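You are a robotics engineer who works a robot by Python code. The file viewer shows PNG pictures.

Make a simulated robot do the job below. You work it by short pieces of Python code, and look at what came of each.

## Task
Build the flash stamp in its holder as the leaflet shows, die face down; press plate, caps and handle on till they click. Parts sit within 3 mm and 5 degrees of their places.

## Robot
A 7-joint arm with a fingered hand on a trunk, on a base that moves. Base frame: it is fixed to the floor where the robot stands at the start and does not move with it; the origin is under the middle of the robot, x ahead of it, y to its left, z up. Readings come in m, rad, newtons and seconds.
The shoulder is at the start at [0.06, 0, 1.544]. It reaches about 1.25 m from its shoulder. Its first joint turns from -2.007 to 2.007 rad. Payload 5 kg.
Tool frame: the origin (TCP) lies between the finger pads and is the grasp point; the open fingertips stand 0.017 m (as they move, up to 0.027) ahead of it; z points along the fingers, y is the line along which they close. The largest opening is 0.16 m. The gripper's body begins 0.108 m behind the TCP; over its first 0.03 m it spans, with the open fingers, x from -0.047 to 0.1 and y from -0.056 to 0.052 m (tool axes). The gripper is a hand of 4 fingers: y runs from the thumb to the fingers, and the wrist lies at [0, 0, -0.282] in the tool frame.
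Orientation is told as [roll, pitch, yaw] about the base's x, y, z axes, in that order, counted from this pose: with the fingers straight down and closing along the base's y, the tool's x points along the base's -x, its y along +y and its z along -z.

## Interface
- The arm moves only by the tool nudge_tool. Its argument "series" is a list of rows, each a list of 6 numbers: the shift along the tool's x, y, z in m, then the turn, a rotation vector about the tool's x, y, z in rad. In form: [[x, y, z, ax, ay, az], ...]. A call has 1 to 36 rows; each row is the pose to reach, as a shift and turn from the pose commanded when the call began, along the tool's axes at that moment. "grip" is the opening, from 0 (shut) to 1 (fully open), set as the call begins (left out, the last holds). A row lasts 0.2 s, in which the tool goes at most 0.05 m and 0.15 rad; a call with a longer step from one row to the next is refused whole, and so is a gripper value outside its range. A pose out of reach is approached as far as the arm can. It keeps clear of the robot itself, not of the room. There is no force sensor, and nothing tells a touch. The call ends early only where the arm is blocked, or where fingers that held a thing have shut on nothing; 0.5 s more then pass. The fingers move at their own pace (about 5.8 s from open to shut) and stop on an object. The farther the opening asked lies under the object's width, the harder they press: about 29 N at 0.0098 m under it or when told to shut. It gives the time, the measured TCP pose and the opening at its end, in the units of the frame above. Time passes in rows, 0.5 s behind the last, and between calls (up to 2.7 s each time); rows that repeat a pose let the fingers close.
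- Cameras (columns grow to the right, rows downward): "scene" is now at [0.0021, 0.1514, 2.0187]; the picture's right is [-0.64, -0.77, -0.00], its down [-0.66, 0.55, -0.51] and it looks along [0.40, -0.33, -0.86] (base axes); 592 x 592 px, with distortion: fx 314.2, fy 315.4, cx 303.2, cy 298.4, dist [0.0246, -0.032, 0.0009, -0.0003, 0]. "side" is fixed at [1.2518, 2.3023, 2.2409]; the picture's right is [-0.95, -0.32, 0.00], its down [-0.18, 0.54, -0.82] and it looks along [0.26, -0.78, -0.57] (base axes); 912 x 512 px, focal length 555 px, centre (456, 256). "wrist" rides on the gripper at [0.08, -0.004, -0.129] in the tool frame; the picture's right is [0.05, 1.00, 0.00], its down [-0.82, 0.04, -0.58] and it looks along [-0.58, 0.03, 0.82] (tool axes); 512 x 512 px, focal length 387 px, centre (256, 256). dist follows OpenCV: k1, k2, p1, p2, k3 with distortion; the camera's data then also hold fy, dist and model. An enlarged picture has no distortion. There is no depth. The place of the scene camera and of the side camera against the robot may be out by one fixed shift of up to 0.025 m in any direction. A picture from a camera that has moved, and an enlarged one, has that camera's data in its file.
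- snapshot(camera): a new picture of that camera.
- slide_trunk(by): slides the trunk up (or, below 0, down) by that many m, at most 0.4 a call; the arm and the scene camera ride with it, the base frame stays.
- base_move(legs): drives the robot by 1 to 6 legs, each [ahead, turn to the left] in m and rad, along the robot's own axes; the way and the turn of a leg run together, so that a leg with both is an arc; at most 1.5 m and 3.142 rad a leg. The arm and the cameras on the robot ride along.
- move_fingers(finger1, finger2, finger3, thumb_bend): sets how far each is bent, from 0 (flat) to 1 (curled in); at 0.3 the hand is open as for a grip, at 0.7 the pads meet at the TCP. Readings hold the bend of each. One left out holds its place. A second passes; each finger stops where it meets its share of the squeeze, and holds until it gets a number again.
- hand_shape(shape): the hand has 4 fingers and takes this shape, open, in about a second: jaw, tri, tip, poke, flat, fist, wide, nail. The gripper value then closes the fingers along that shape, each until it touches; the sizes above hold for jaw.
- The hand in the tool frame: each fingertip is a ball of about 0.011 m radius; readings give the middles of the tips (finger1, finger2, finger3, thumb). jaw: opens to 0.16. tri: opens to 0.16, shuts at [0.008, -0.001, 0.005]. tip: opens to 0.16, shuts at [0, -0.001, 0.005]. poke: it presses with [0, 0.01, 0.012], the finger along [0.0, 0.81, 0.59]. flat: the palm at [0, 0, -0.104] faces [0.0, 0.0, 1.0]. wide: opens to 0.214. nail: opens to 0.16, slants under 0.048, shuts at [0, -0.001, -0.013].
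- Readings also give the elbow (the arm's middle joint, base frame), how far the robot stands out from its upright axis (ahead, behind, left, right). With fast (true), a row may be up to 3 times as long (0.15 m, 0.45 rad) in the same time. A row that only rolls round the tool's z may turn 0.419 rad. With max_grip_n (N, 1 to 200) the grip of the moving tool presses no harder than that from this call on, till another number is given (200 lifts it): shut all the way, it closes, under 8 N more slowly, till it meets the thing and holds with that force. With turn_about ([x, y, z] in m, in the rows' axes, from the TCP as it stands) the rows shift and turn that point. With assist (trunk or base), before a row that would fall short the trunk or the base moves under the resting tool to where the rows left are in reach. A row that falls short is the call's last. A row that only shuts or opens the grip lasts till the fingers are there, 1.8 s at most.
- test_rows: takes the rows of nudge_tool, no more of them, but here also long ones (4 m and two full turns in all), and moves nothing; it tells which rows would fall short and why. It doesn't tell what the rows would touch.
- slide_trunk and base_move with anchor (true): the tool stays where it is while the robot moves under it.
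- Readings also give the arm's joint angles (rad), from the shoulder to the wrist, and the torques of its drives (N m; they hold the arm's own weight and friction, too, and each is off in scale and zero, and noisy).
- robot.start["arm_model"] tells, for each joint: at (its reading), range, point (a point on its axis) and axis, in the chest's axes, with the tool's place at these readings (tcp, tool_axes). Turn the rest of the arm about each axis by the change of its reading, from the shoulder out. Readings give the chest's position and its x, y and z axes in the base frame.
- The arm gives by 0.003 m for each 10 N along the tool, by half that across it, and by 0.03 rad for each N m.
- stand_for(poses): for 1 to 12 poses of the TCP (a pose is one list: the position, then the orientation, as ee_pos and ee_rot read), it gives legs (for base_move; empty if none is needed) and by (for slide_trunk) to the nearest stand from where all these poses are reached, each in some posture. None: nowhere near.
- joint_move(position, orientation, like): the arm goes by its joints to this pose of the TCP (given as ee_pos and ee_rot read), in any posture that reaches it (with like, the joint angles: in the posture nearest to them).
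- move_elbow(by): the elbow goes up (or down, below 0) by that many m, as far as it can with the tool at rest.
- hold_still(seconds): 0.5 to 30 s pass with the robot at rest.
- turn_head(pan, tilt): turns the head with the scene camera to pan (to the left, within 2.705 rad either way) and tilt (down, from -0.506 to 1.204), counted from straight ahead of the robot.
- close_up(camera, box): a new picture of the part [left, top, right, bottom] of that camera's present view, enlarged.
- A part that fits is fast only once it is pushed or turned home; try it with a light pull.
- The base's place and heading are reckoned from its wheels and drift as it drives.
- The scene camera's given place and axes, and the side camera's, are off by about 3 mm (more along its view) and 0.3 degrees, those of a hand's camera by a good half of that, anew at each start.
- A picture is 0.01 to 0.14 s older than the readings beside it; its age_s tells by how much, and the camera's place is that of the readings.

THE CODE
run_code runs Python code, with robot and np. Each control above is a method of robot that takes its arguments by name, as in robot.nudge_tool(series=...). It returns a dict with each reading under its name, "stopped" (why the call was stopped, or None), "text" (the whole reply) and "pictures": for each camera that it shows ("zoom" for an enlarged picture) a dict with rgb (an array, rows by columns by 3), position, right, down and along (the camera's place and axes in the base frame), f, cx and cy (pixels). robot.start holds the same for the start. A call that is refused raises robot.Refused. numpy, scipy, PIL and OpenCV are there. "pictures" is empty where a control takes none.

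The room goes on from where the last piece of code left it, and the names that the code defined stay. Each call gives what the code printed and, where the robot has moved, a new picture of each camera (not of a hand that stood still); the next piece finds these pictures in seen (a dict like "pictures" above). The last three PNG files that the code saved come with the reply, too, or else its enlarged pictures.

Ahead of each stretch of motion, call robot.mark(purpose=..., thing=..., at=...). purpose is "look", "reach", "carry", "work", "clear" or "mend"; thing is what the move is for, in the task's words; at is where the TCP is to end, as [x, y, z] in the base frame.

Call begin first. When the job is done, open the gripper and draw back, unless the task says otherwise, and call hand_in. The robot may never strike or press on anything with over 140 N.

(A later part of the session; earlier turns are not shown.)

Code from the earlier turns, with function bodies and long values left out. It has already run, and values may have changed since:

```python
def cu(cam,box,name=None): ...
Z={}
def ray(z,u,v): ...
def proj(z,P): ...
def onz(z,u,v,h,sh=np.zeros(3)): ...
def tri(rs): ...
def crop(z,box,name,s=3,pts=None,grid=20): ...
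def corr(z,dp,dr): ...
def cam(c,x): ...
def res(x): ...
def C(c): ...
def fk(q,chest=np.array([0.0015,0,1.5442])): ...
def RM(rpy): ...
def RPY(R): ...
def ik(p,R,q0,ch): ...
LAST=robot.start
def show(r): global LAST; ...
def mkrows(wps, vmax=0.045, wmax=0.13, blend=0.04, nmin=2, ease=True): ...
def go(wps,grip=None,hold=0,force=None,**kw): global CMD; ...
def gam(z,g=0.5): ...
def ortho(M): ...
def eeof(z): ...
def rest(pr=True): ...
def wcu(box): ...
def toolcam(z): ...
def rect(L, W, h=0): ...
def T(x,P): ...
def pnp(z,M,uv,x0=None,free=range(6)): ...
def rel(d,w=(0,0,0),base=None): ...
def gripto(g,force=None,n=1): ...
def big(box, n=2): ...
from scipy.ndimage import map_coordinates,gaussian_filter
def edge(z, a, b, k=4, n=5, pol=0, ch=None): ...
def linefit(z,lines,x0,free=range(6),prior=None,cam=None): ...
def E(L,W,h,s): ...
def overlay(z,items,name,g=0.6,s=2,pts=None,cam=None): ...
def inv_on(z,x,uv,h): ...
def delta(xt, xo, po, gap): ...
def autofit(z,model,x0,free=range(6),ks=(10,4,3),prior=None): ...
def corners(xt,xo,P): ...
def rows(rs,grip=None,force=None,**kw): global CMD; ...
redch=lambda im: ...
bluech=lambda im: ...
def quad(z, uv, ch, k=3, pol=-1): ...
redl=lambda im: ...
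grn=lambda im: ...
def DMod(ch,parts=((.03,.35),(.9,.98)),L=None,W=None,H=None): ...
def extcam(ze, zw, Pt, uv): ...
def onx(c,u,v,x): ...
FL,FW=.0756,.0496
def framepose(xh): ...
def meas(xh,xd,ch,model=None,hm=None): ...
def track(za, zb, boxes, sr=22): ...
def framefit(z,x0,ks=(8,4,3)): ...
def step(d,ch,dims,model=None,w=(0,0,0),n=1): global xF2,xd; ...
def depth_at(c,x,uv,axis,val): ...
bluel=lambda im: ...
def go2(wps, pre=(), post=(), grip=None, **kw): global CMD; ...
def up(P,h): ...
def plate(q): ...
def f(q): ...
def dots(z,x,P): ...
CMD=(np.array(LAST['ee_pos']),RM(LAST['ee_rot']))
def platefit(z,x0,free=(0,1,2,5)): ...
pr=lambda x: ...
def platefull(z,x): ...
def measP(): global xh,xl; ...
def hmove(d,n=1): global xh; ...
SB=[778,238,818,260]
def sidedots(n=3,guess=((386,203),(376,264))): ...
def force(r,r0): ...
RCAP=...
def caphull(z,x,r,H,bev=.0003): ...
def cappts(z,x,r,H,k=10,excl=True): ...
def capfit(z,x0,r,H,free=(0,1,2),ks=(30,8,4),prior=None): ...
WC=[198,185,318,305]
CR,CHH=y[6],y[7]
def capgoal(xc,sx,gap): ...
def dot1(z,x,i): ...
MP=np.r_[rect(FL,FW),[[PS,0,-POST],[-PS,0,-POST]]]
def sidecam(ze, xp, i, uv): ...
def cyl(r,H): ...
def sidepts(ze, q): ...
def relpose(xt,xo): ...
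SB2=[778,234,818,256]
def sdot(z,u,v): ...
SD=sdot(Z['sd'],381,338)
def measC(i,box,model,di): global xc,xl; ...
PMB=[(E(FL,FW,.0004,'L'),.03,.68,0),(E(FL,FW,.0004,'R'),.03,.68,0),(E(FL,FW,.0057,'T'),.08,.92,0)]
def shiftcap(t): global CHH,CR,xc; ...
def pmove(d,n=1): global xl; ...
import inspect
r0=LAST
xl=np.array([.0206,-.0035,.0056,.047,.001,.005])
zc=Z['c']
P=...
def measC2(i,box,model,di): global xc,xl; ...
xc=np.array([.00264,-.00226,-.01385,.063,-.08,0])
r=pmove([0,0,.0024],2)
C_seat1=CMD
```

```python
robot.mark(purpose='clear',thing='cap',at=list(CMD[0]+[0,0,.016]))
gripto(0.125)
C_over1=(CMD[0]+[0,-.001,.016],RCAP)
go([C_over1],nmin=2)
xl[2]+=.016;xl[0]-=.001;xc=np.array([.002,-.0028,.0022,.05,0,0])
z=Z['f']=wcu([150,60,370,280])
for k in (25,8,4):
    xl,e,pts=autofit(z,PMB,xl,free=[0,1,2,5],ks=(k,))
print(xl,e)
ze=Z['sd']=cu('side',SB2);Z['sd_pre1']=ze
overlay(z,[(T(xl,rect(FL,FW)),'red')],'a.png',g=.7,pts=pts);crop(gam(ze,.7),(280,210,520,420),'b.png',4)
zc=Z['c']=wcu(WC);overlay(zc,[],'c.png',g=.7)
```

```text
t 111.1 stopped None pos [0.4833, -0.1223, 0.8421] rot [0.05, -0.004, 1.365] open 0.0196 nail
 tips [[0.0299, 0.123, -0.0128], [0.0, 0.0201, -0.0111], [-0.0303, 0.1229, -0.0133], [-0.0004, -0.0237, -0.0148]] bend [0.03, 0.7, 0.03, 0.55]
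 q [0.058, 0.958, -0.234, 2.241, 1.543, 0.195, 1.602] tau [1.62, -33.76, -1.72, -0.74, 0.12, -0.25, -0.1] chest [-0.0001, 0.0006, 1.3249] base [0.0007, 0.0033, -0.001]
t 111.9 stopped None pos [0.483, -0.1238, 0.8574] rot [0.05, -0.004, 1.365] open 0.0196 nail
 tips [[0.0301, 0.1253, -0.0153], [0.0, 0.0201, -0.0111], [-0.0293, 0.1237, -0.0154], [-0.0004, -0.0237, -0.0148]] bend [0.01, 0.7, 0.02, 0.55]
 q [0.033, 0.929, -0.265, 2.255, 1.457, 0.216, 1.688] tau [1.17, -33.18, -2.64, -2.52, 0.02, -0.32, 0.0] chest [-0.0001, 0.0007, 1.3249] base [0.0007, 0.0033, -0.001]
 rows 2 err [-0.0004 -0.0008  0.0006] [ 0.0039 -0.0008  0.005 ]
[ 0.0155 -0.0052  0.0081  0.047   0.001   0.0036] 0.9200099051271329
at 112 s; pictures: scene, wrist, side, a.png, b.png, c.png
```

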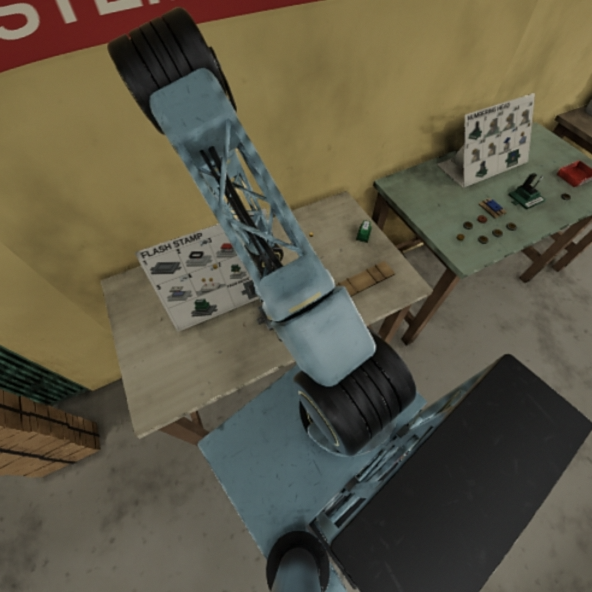

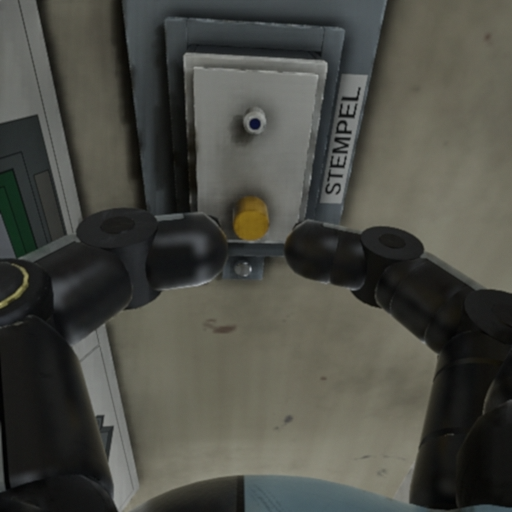

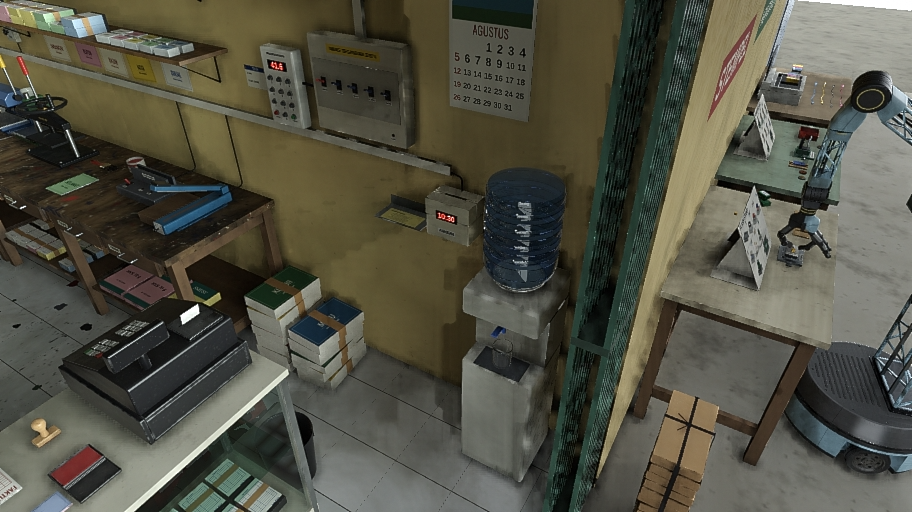

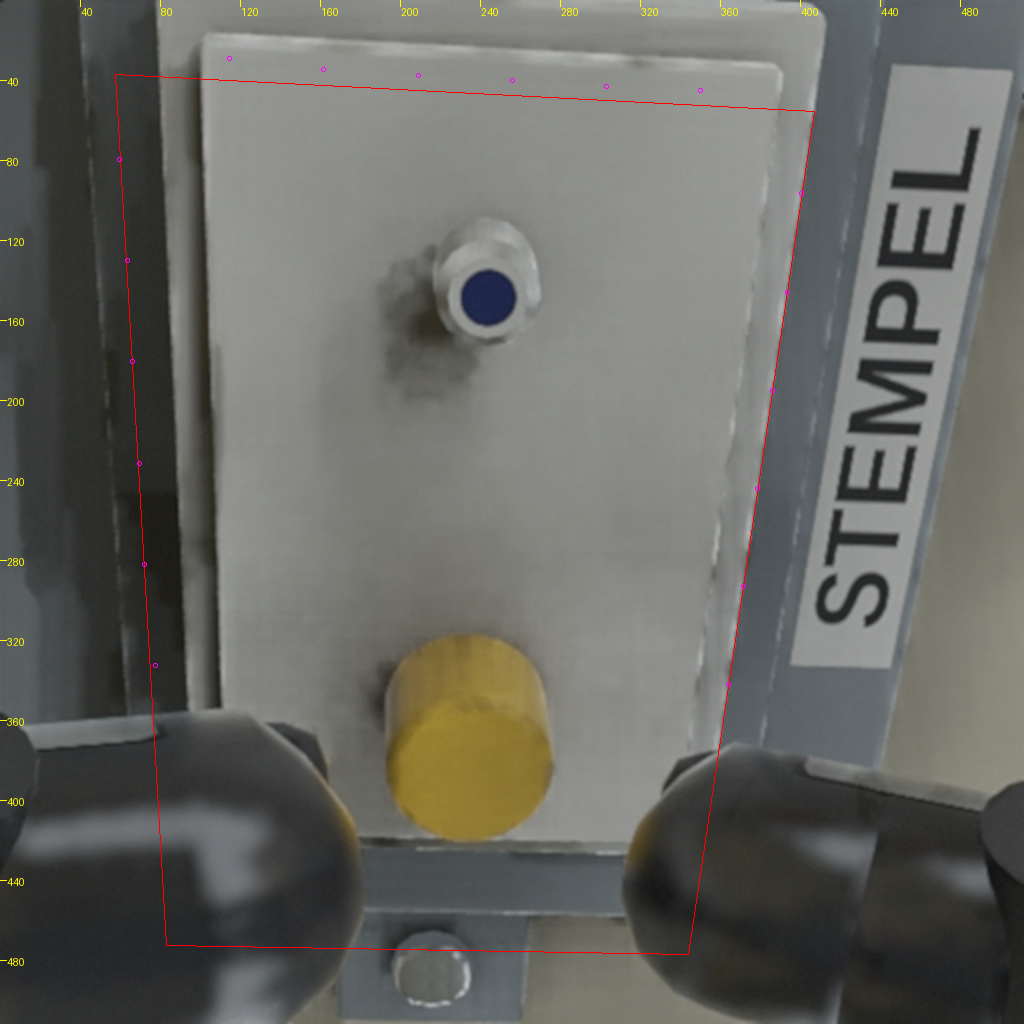

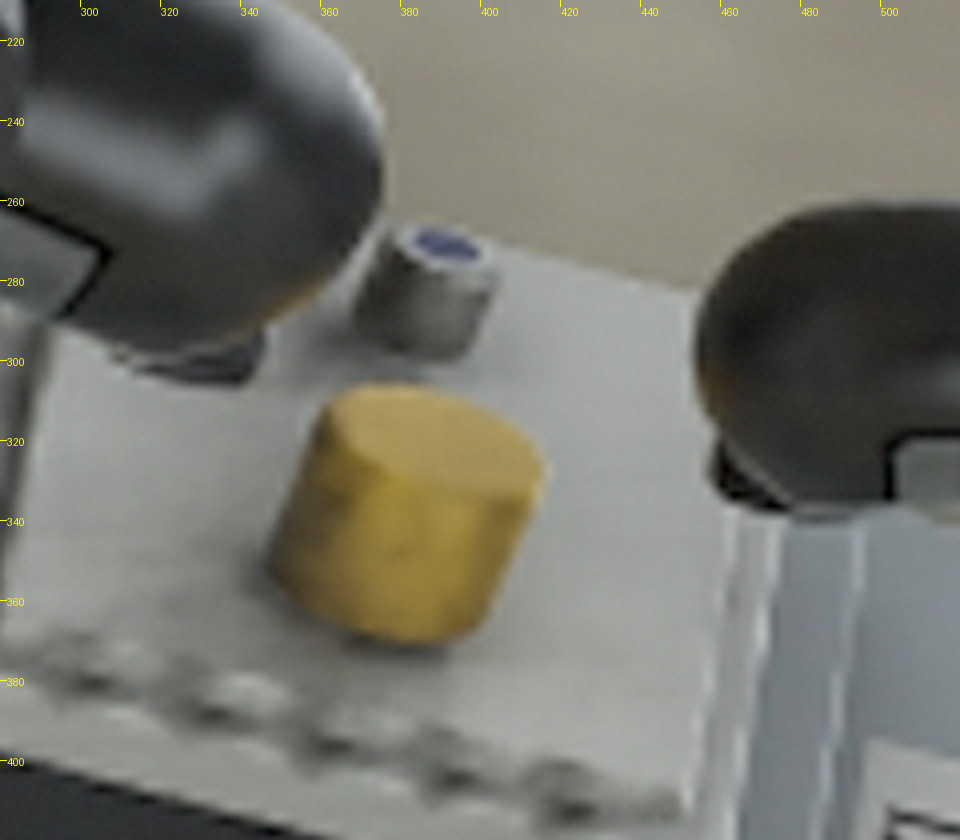

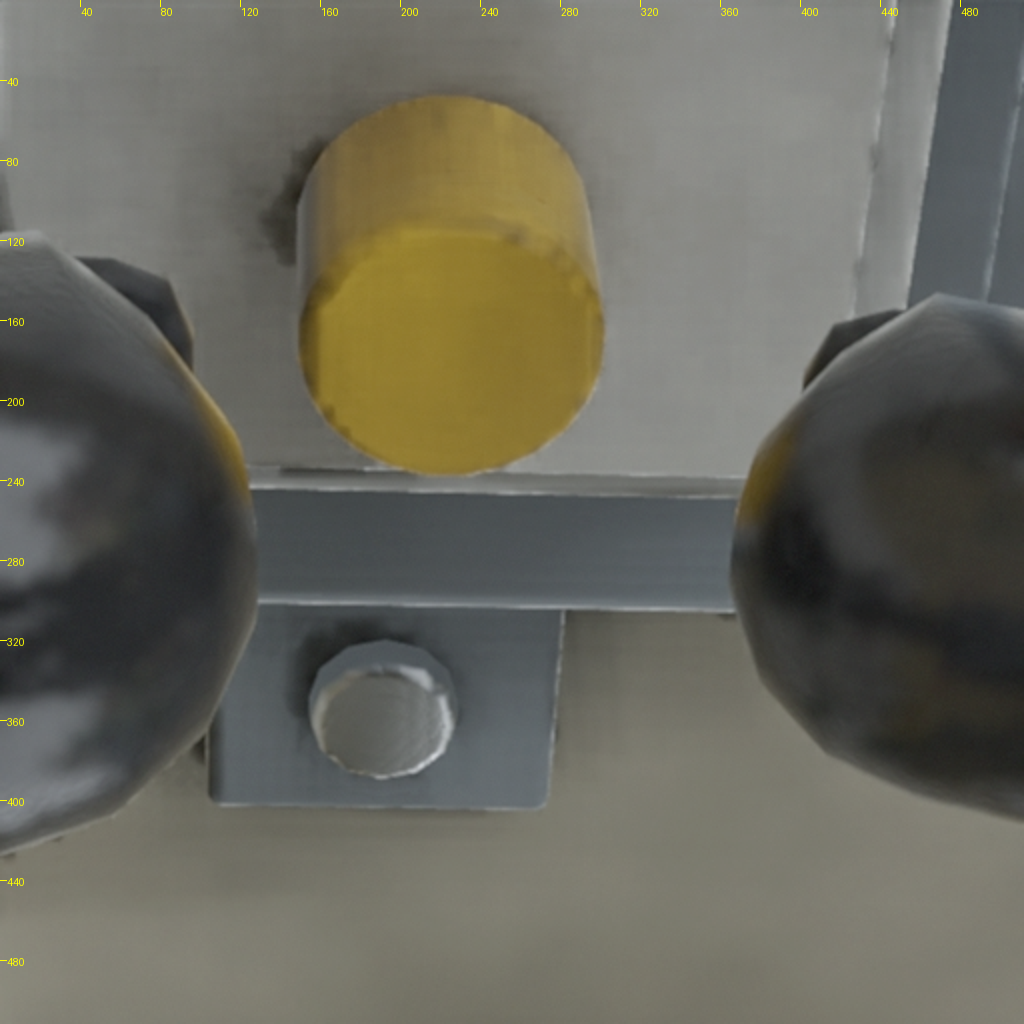

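```python
def measS(x0,i=1,box=[150,35,370,255],di=0,model=None,n=2,cbox=WC):
    # plate and seated cap, both in the tool frame
    xs=[];ys=[]
    for _ in range(n):
        x=x0.copy();z=wcu(box)
        if di is not None:
            D=dot1(z,x,di);x,_=pnp(z,MP[4+di:5+di],np.array([D]),x,free=(0,1))
        for k in(7,4,3):
            prr=(lambda x:list(((proj(toolcam(z),T(x,MP[4+di]))[0]-D)*3))) if di is not None else None
            x,e,pts=autofit(z,model or PMB,x,free=[0,1,2,5],ks=(k,),prior=prr)
        zc=wcu(cbox);c0=np.r_[T(x,MP[4+i]+[0,0,-.005]),x[3:5],0]
        y,e2,P=capfit(zc,c0,CR,CHH,free=(0,1,2),ks=(14,5,4));xs.append(x);ys.append(y[:6])
        print('plate',x*1000,round(e,2),'cap',y[:3]*1000,round(e2,2),'cap top - post top',(relpose(x,y[:6])[:3]-MP[4+i])*1000)
    overlay(z,[(T(x,rect(FL,FW)),'red')],'a.png',g=.7,pts=pts);overlay(zc,[],'c.png',g=.7,pts=P)
    return np.mean(xs,0),np.mean(ys,0)
xl,xcs=measS(np.array([.021,-.003,.017,.047,.001,.005]))
def sidecap(n=3):
    o=[]
    for _ in range(n):
        z=cu('side',SB2);im=z['rgb'].astype(float);b=gaussian_filter((im[...,0]-im[...,2])/(im.sum(2)+30),1)[200:400,330:440]
        s=np.clip((b-.10)/.05,0,1);s[:95]=0;yy,xx=np.mgrid[200:400,330:440]
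        o.append([(s*xx).sum()/s.sum(),(s*yy).sum()/s.sum(),s.sum()])
    return np.array(o)
print(sidecap(),SB2,SD)
```

```text
plate [20.5354 -3.6604 17.055  47.      1.      4.2135] 0.28 cap [ 1.479  -2.6188  1.5989] 1.48 cap top - post top [-0.1779  0.394  -5.5589]
plate [20.5326 -3.6614 17.049  47.      1.      4.1697] 0.3 cap [ 1.4933 -2.6189  1.5836] 1.5 cap top - post top [-0.1609  0.3936 -5.5681]
[[ 381.71    338.364  3223.0618]
 [ 381.7469  338.3464 3218.0593]
 [ 381.7557  338.3412 3219.3377]] [778, 234, 818, 256] [380.8022 335.5745]
at 112 s; pictures: a.png, c.png
```

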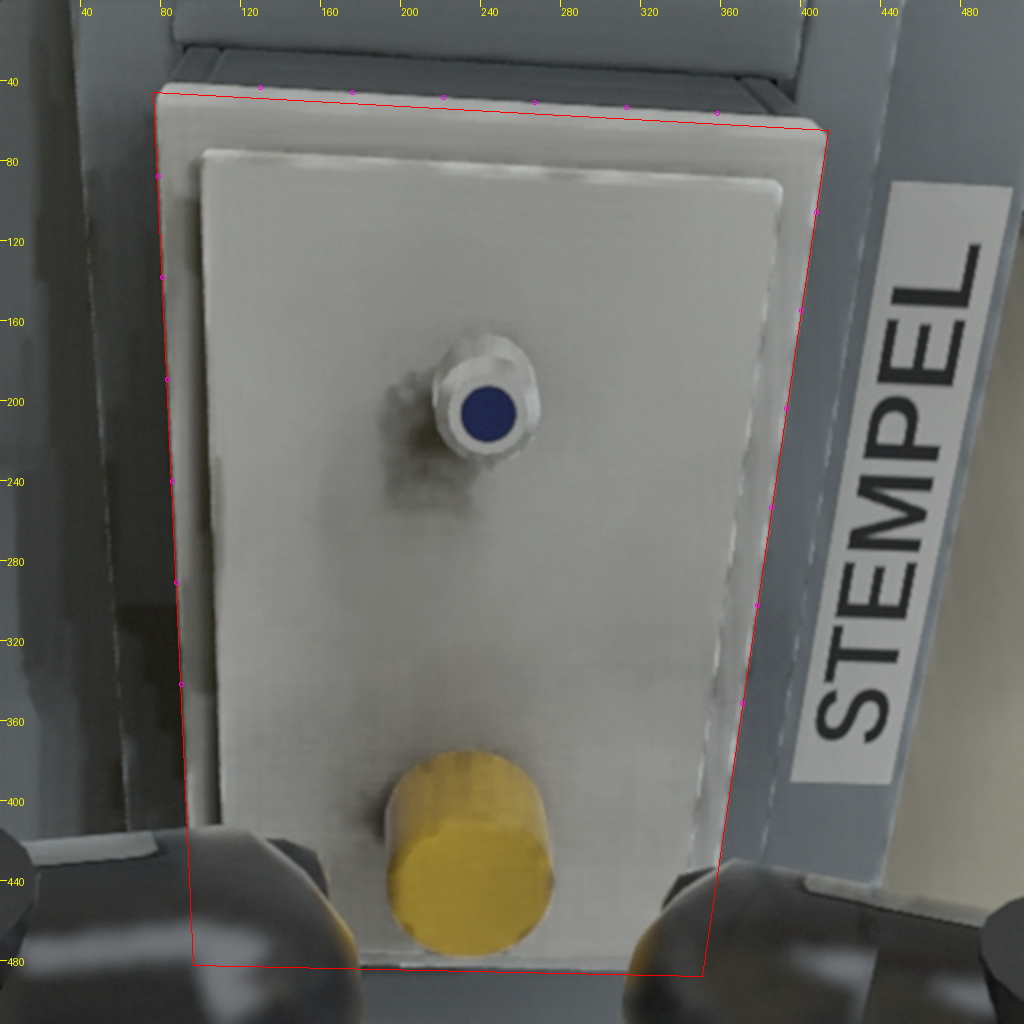

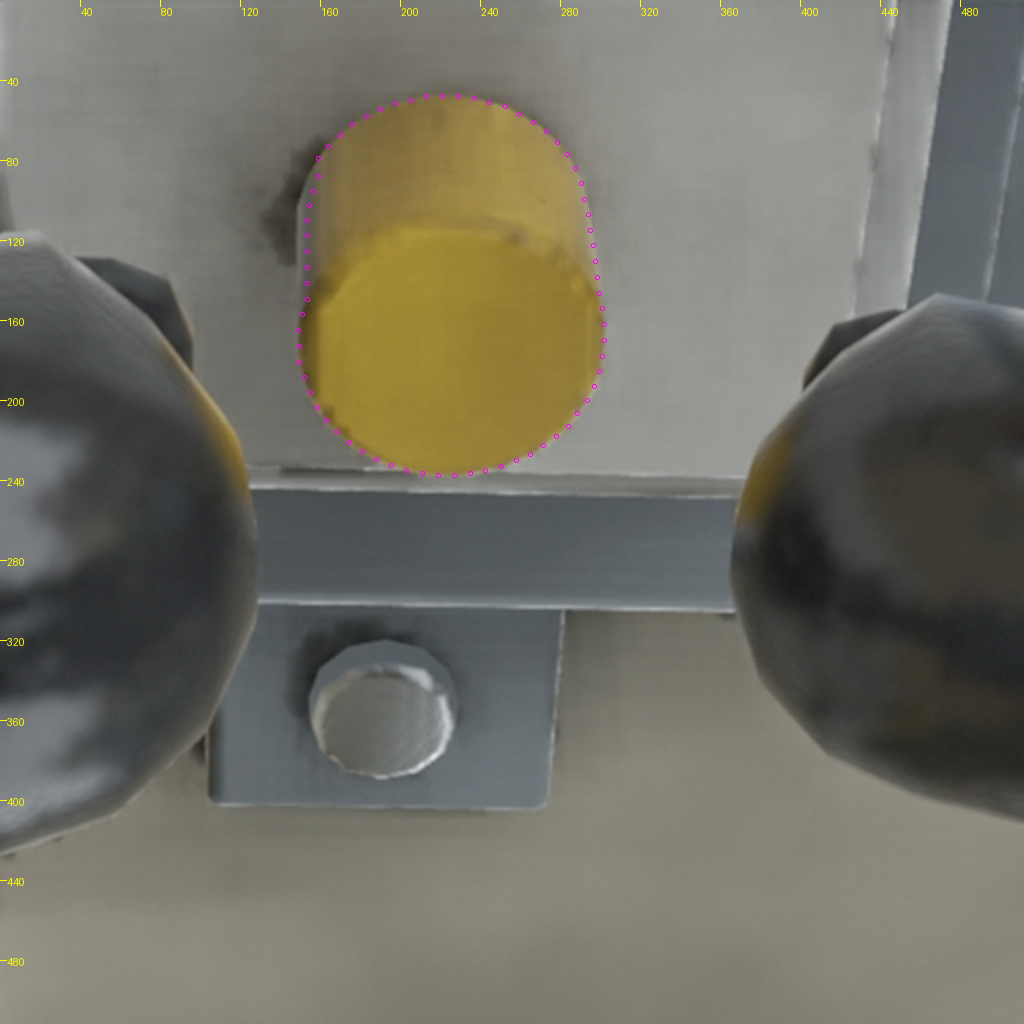

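```python
robot.mark(purpose='work',thing='cap',at=list(C_over1[0]-[0,0,.008]))
r0=gripto(0,force=200)
print(sidecap(1))
crop(gam(cu('side',SB2),.7),(280,210,520,420),'a.png',4)
r=go([up(C_over1,-.013)],nmin=4,ease=False) if 'ease' in inspect.signature(mkrows).parameters else None
print(force(r,r0))
ze=Z['sd']=cu('side',SB2);crop(gam(ze,.7),(280,210,520,420),'b.png',4)
zc=Z['c']=wcu(WC);overlay(zc,[],'c.png',g=.7)
```

```text
t 113.4 stopped None pos [0.4829, -0.1236, 0.857] rot [0.05, -0.004, 1.365] open 0.0 nail
 tips [[0.0303, 0.1233, -0.0133], [-0.0001, 0.0077, -0.0109], [-0.0293, 0.1237, -0.0154], [0.0008, -0.0134, -0.0144]] bend [0.01, 0.75, 0.02, 0.85]
 q [0.033, 0.929, -0.265, 2.255, 1.456, 0.218, 1.689] tau [2.2, -33.42, -4.07, -0.6, 0.01, -0.39, -0.05] chest [-0.0001, 0.0006, 1.3249] base [0.0007, 0.0033, -0.001]
[[ 381.9619  341.7823 2774.929 ]]
t 114.7 stopped None pos [0.4824, -0.1229, 0.8495] rot [0.048, -0.004, 1.365] open 0.0 nail
 tips [[0.0296, 0.1083, -0.0021], [0.0001, 0.0048, -0.0141], [-0.0297, 0.1029, 0.0015], [-0.0001, -0.011, -0.0159]] bend [0.14, 0.77, 0.2, 0.88]
 q [0.052, 0.944, -0.241, 2.246, 1.504, 0.199, 1.637] tau [3.17, -26.42, -2.03, -0.58, -0.08, -0.73, 0.0] chest [-0.0004, 0.0009, 1.325] base [0.0007, 0.0033, -0.001]
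 rows 4 err [-0.001   0.0001  0.0057] [ 0.0035 -0.0028  0.005 ]
[  0.2712  -0.1583 -16.9019]
at 115 s; pictures: scene, wrist, side, a.png, b.png, c.png
```

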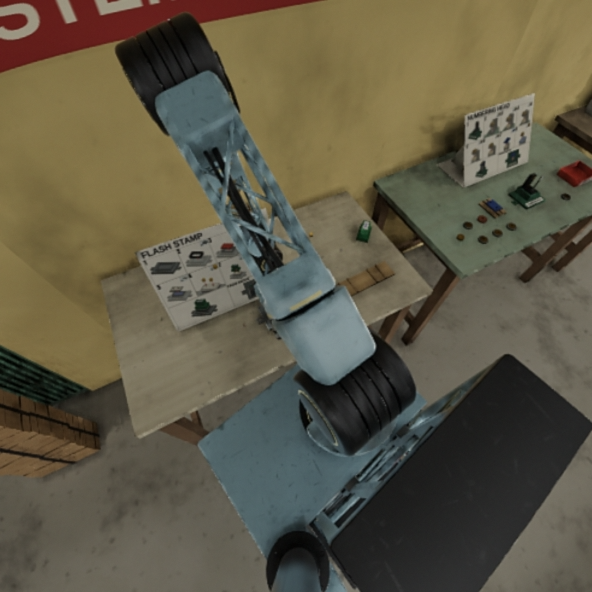

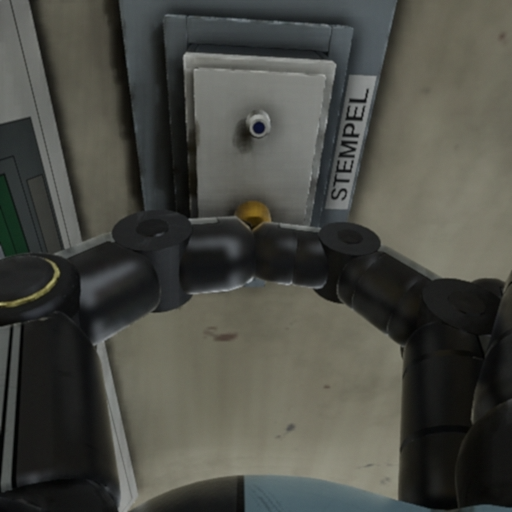

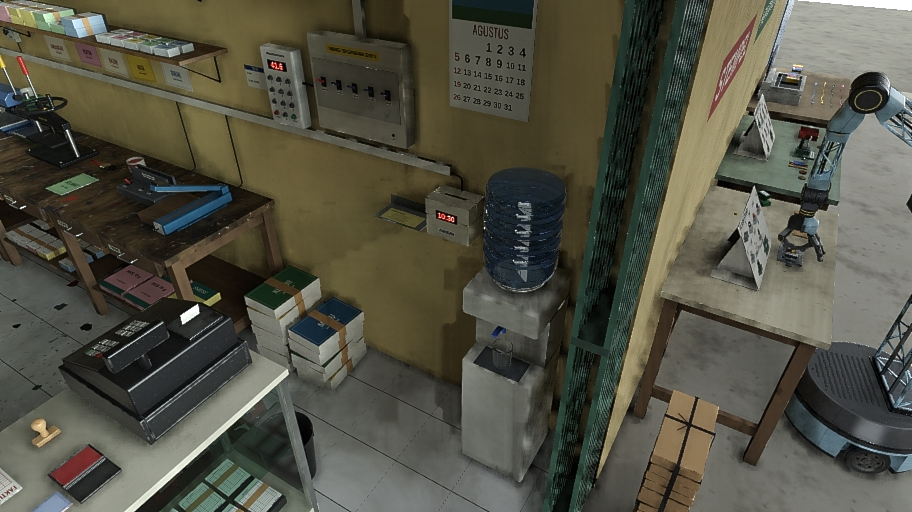

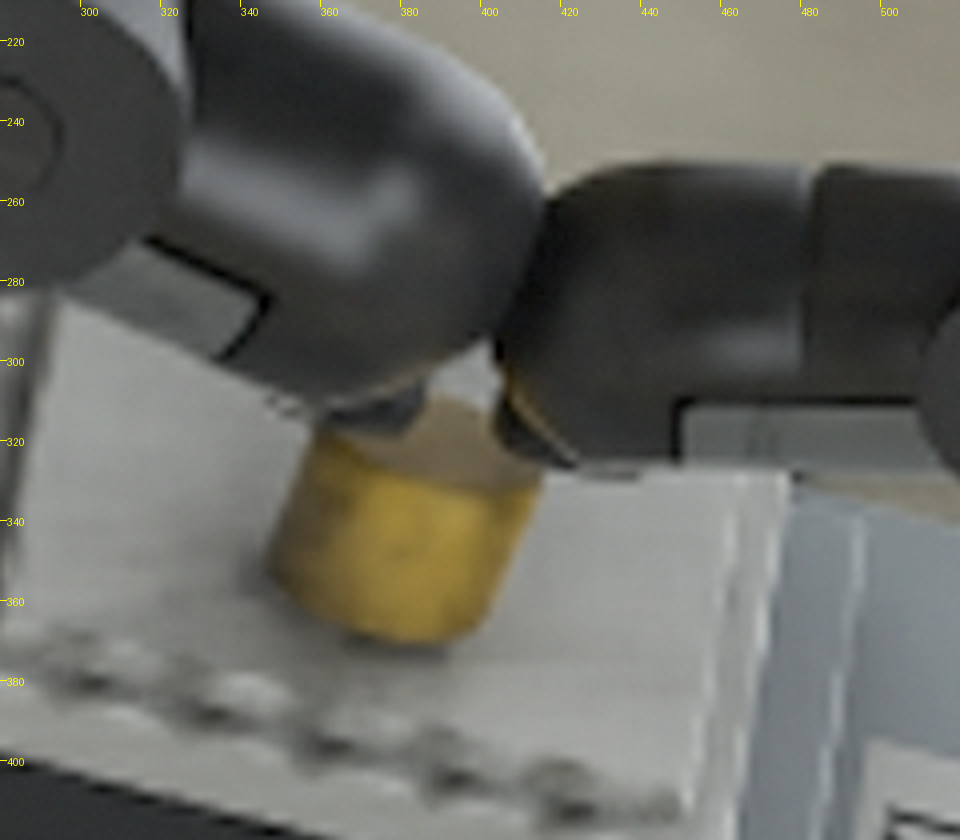

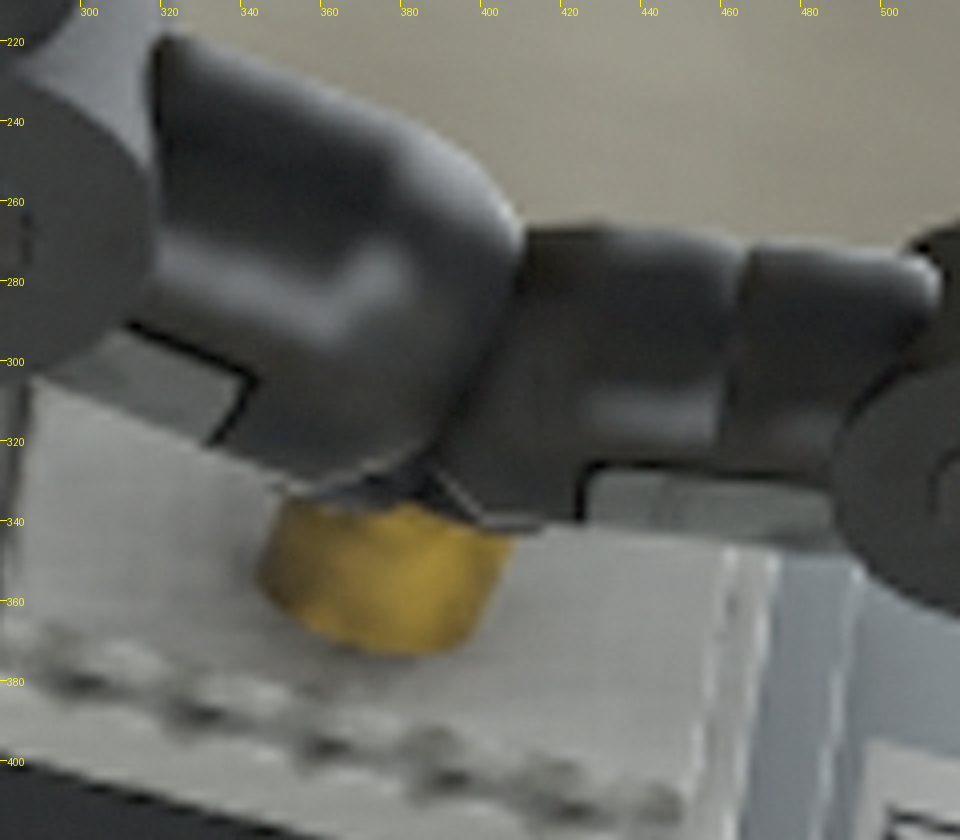

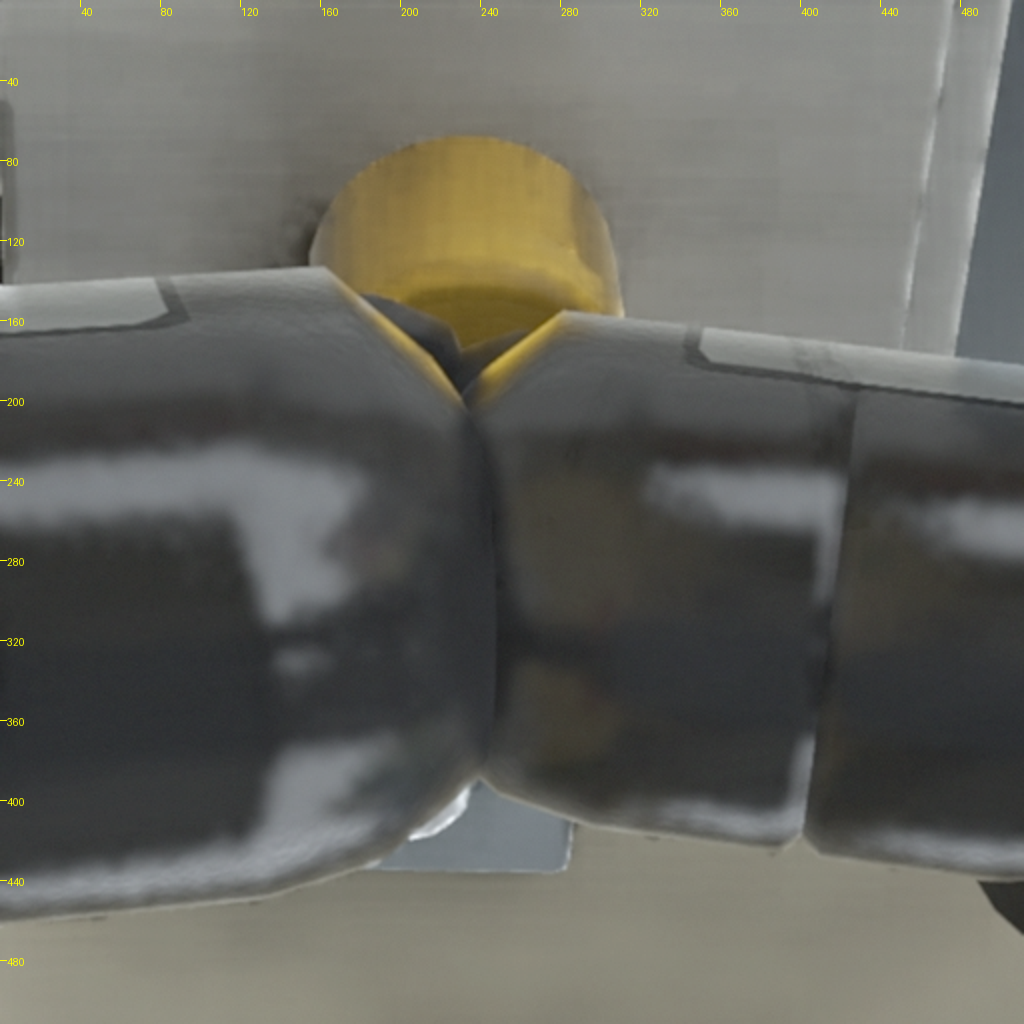

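```python
r=go([up(C_over1,-.020)],nmin=2,ease=False)
print(force(r,r0))
ze=Z['sd']=cu('side',SB2);crop(gam(ze,.7),(280,210,520,420),'b.png',4)
robot.mark(purpose='reach',thing='cap',at=list(C_seat1[0]+[0,0,.002]))
r=go([up(C_over1,-.001)],nmin=2)
r=gripto(0.135,force=5)
xl,xcs=measS(xl,n=1);print(sidecap(2))
ze=Z['sd']=cu('side',SB2);crop(gam(ze,.7),(280,210,520,420),'a.png',4)
```

```text
t 115.6 stopped None pos [0.4859, -0.1218, 0.8466] rot [0.042, -0.004, 1.365] open 0.0007 nail
 tips [[0.0303, 0.0981, 0.0028], [0.0, 0.0064, -0.0159], [-0.0296, 0.0941, 0.0049], [0.0001, -0.0107, -0.0181]] bend [0.23, 0.77, 0.27, 0.89]
 q [0.063, 0.946, -0.23, 2.244, 1.529, 0.19, 1.613] tau [3.35, -19.32, -2.69, 1.39, 0.05, -1.08, -0.05] chest [-0.001, -0.0001, 1.3249] base [0.0007, 0.0033, -0.001]
 rows 2 err [0.0025 0.0012 0.0098] [ 0.0023 -0.0087  0.005 ]
[ -2.4198  -1.4649 -30.1166]
t 116.5 stopped None pos [0.4824, -0.1252, 0.8563] rot [0.049, -0.003, 1.364] open 0.0 nail
 tips [[0.0295, 0.0949, 0.0043], [0.0, 0.006, -0.0127], [-0.0303, 0.0944, 0.004], [0.0009, -0.011, -0.016]] bend [0.27, 0.77, 0.27, 0.87]
 q [0.044, 0.929, -0.258, 2.255, 1.456, 0.211, 1.684] tau [1.49, -33.91, -2.26, -1.94, 0.02, -0.29, 0.06] chest [-0.0004, 0.0, 1.3251] base [0.0007, 0.0033, -0.001]
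 rows 2 err [-0.001  -0.0022  0.0005] [ 0.0027 -0.0016  0.004 ]
t 117.8 stopped None pos [0.4825, -0.125, 0.8564] rot [0.049, -0.003, 1.364] open 0.0237 nail
 tips [[0.0301, 0.1236, -0.0125], [0.0006, 0.0226, -0.0121], [-0.03, 0.1256, -0.0154], [0.0001, -0.0249, -0.0144]] bend [0.03, 0.7, 0.02, 0.54]
 q [0.042, 0.929, -0.26, 2.253, 1.452, 0.213, 1.688] tau [2.15, -33.38, -2.37, -2.03, 0.1, -0.43, -0.12] chest [-0.0005, 0.0001, 1.3253] base [0.0007, 0.0033, -0.001]
plate [19.6108 -3.0032 16.2239 47.      1.      2.3146] 0.3 cap [ 0.741  -2.273   2.0333] 1.38 cap top - post top [ 0.0054  0.1059 -4.2791]
[[ 382.0501  340.4065 3153.6724]
 [ 382.0577  340.4111 3152.3417]]
at 118 s; pictures: scene, wrist, side, b.png, c.png, a.png
```

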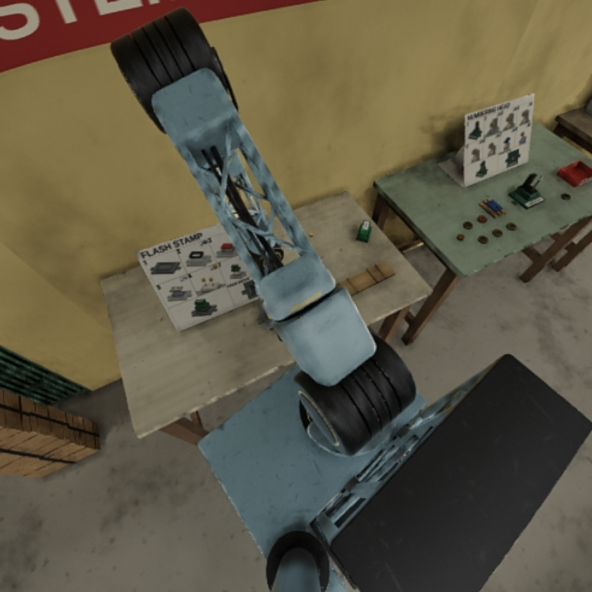

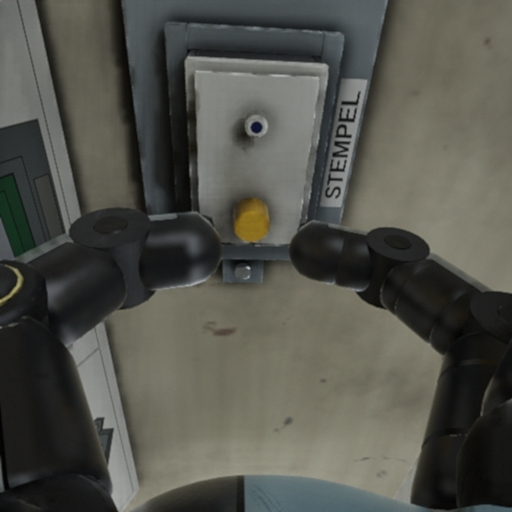

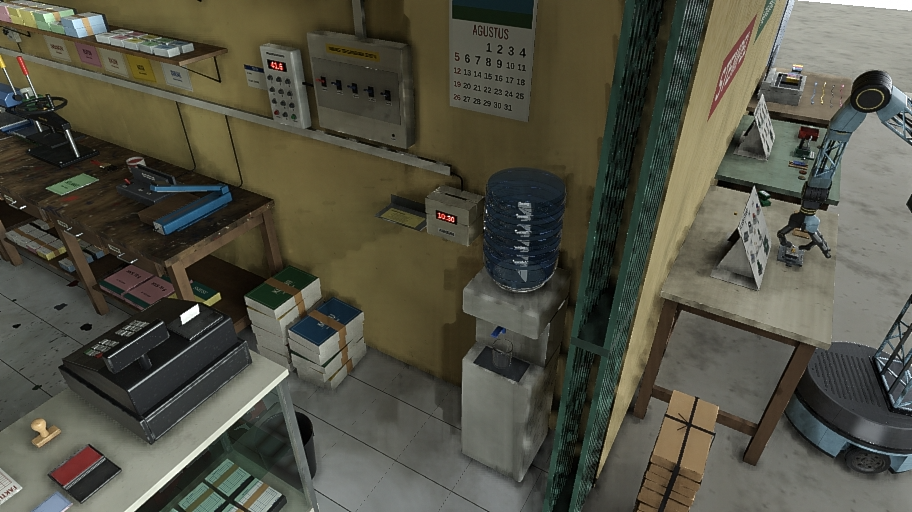

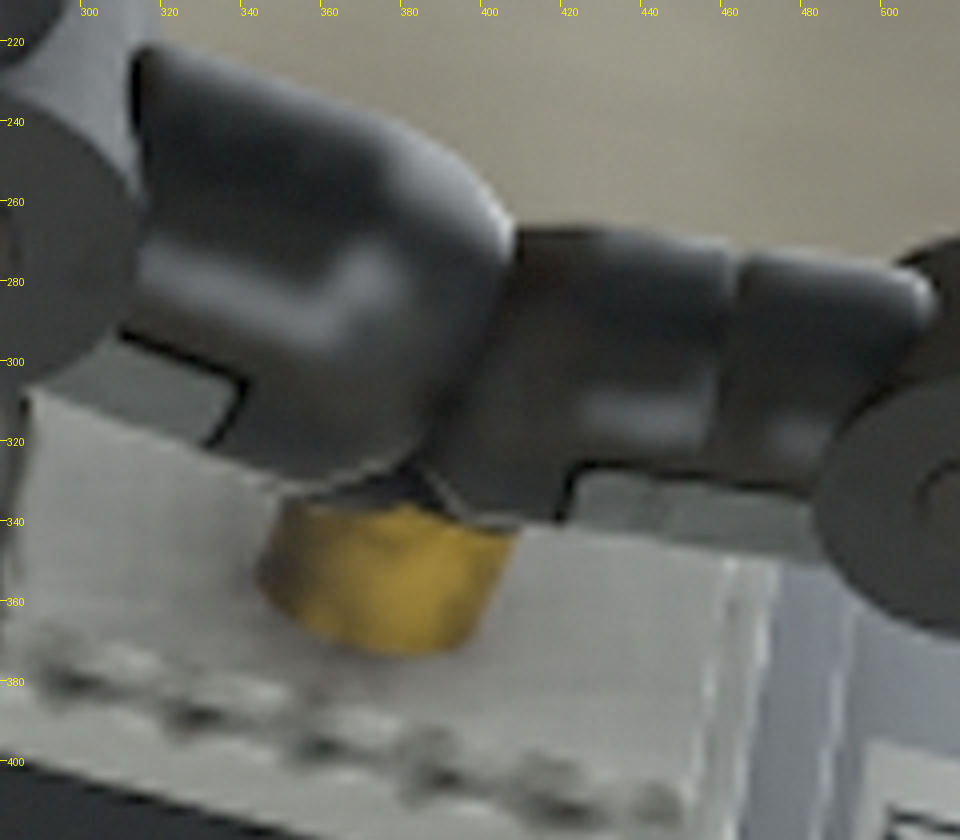

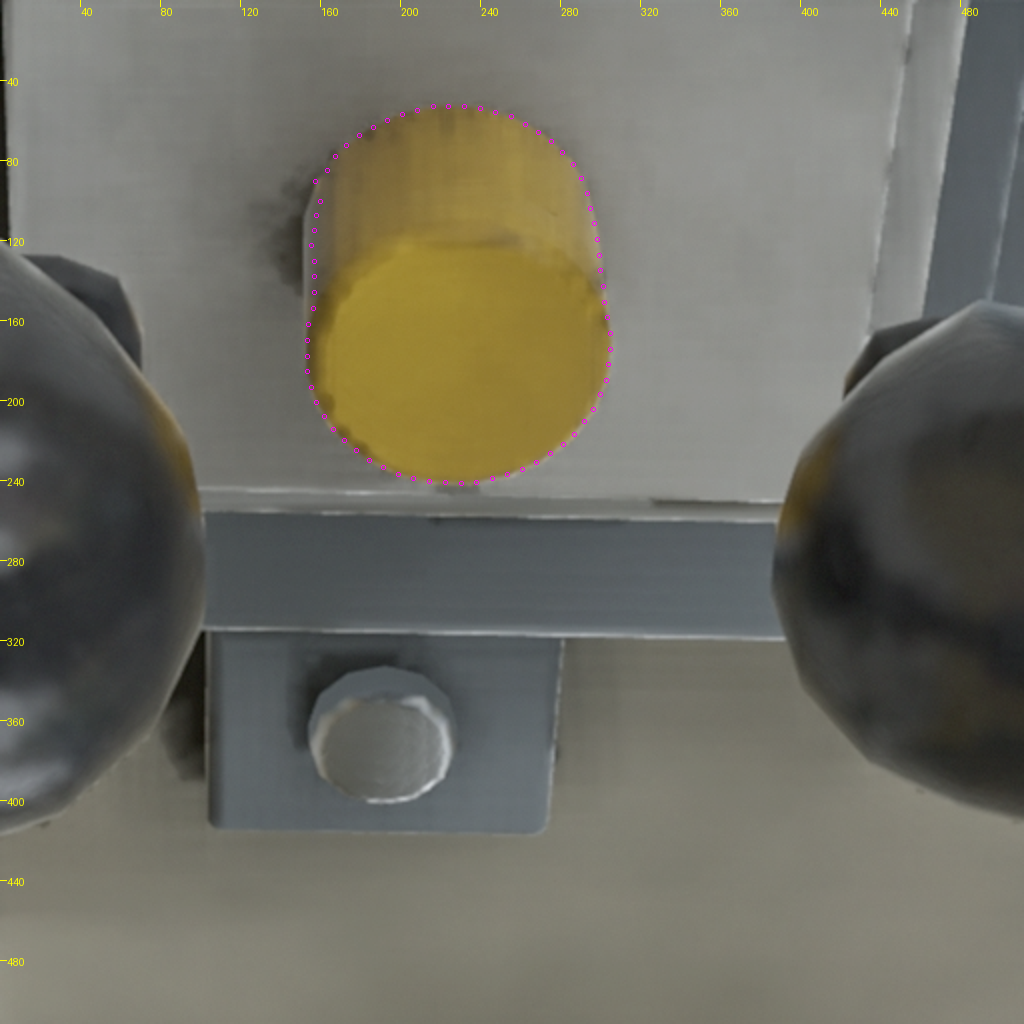

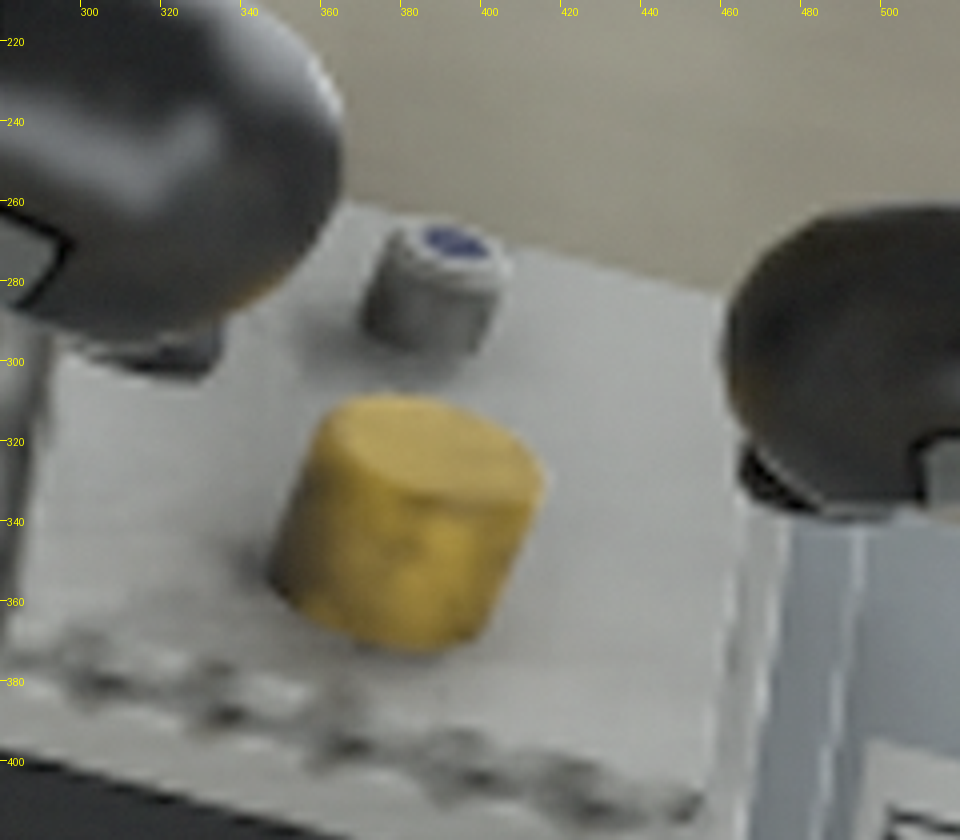

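```python
C_pull1=up(C_over1,-.0155)
go([C_pull1],nmin=3)
gripto(0,force=5)
if LAST['opening']>0.012 if 'opening' in LAST else False: gripto(0,force=5)
xl=np.array([.0212,-.003,.002,.047,.001,.003]);xc=np.array([.0025,-.0022,-.0125,.05,0,0])
measC2(1,[150,35,370,255],PMB,0)
ze0=cu('side',SB);print([k for k in LAST.keys()])
```

```text
t 118.9 stopped None pos [0.4824, -0.125, 0.8421] rot [0.049, -0.003, 1.364] open 0.0231 nail
 tips [[0.0301, 0.1236, -0.0125], [0.0006, 0.0226, -0.0121], [-0.03, 0.1256, -0.0154], [0.0, -0.0241, -0.014]] bend [0.02, 0.7, 0.02, 0.55]
 q [0.073, 0.956, -0.223, 2.239, 1.529, 0.185, 1.607] tau [2.07, -34.52, -1.52, -1.41, 0.19, -0.39, -0.1] chest [-0.0006, 0.0, 1.3253] base [0.0007, 0.0033, -0.001]
 rows 3 err [-0.001  -0.002   0.0008] [ 0.0027 -0.0016  0.004 ]
t 120.4 stopped None pos [0.4825, -0.1245, 0.842] rot [0.049, -0.003, 1.364] open 0.0089 nail
 tips [[0.0301, 0.1112, -0.0052], [0.0, 0.0129, -0.0124], [-0.0304, 0.113, -0.0058], [-0.0003, -0.0189, -0.0142]] bend [0.13, 0.73, 0.12, 0.58]
 q [0.073, 0.956, -0.222, 2.239, 1.531, 0.185, 1.606] tau [1.86, -34.62, -2.08, -1.94, 0.05, -0.24, -0.15] chest [-0.0005, 0.0001, 1.3253] base [0.0007, 0.0033, -0.001]
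plate [ 0.0208 -0.0028  0.0018  0.047   0.001   0.0085] 0.27
cap [  1.8806  -2.2776 -12.5     36.7039  15.7479   0.    ] 1.36
cap bottom - post top [0.0948 0.1087 7.1535] top [-0.0738 -0.0084 -4.3639]
['stopped', 'text', 'clock', 'ee_pos', 'ee_rot', 'opening', 'shape', 'bend', 'fingertips', 'joint angles', 'joint torques', 'elbow', "joints allow a turn about the tool's z of", 'trunk travel left (down, up)', 'robot x, y, heading', 'stands out', 'chest position', 'chest axes', 'head pan, tilt', 'pictures']
at 120 s; pictures: scene, wrist, side, a.png, b.png, c.png
```

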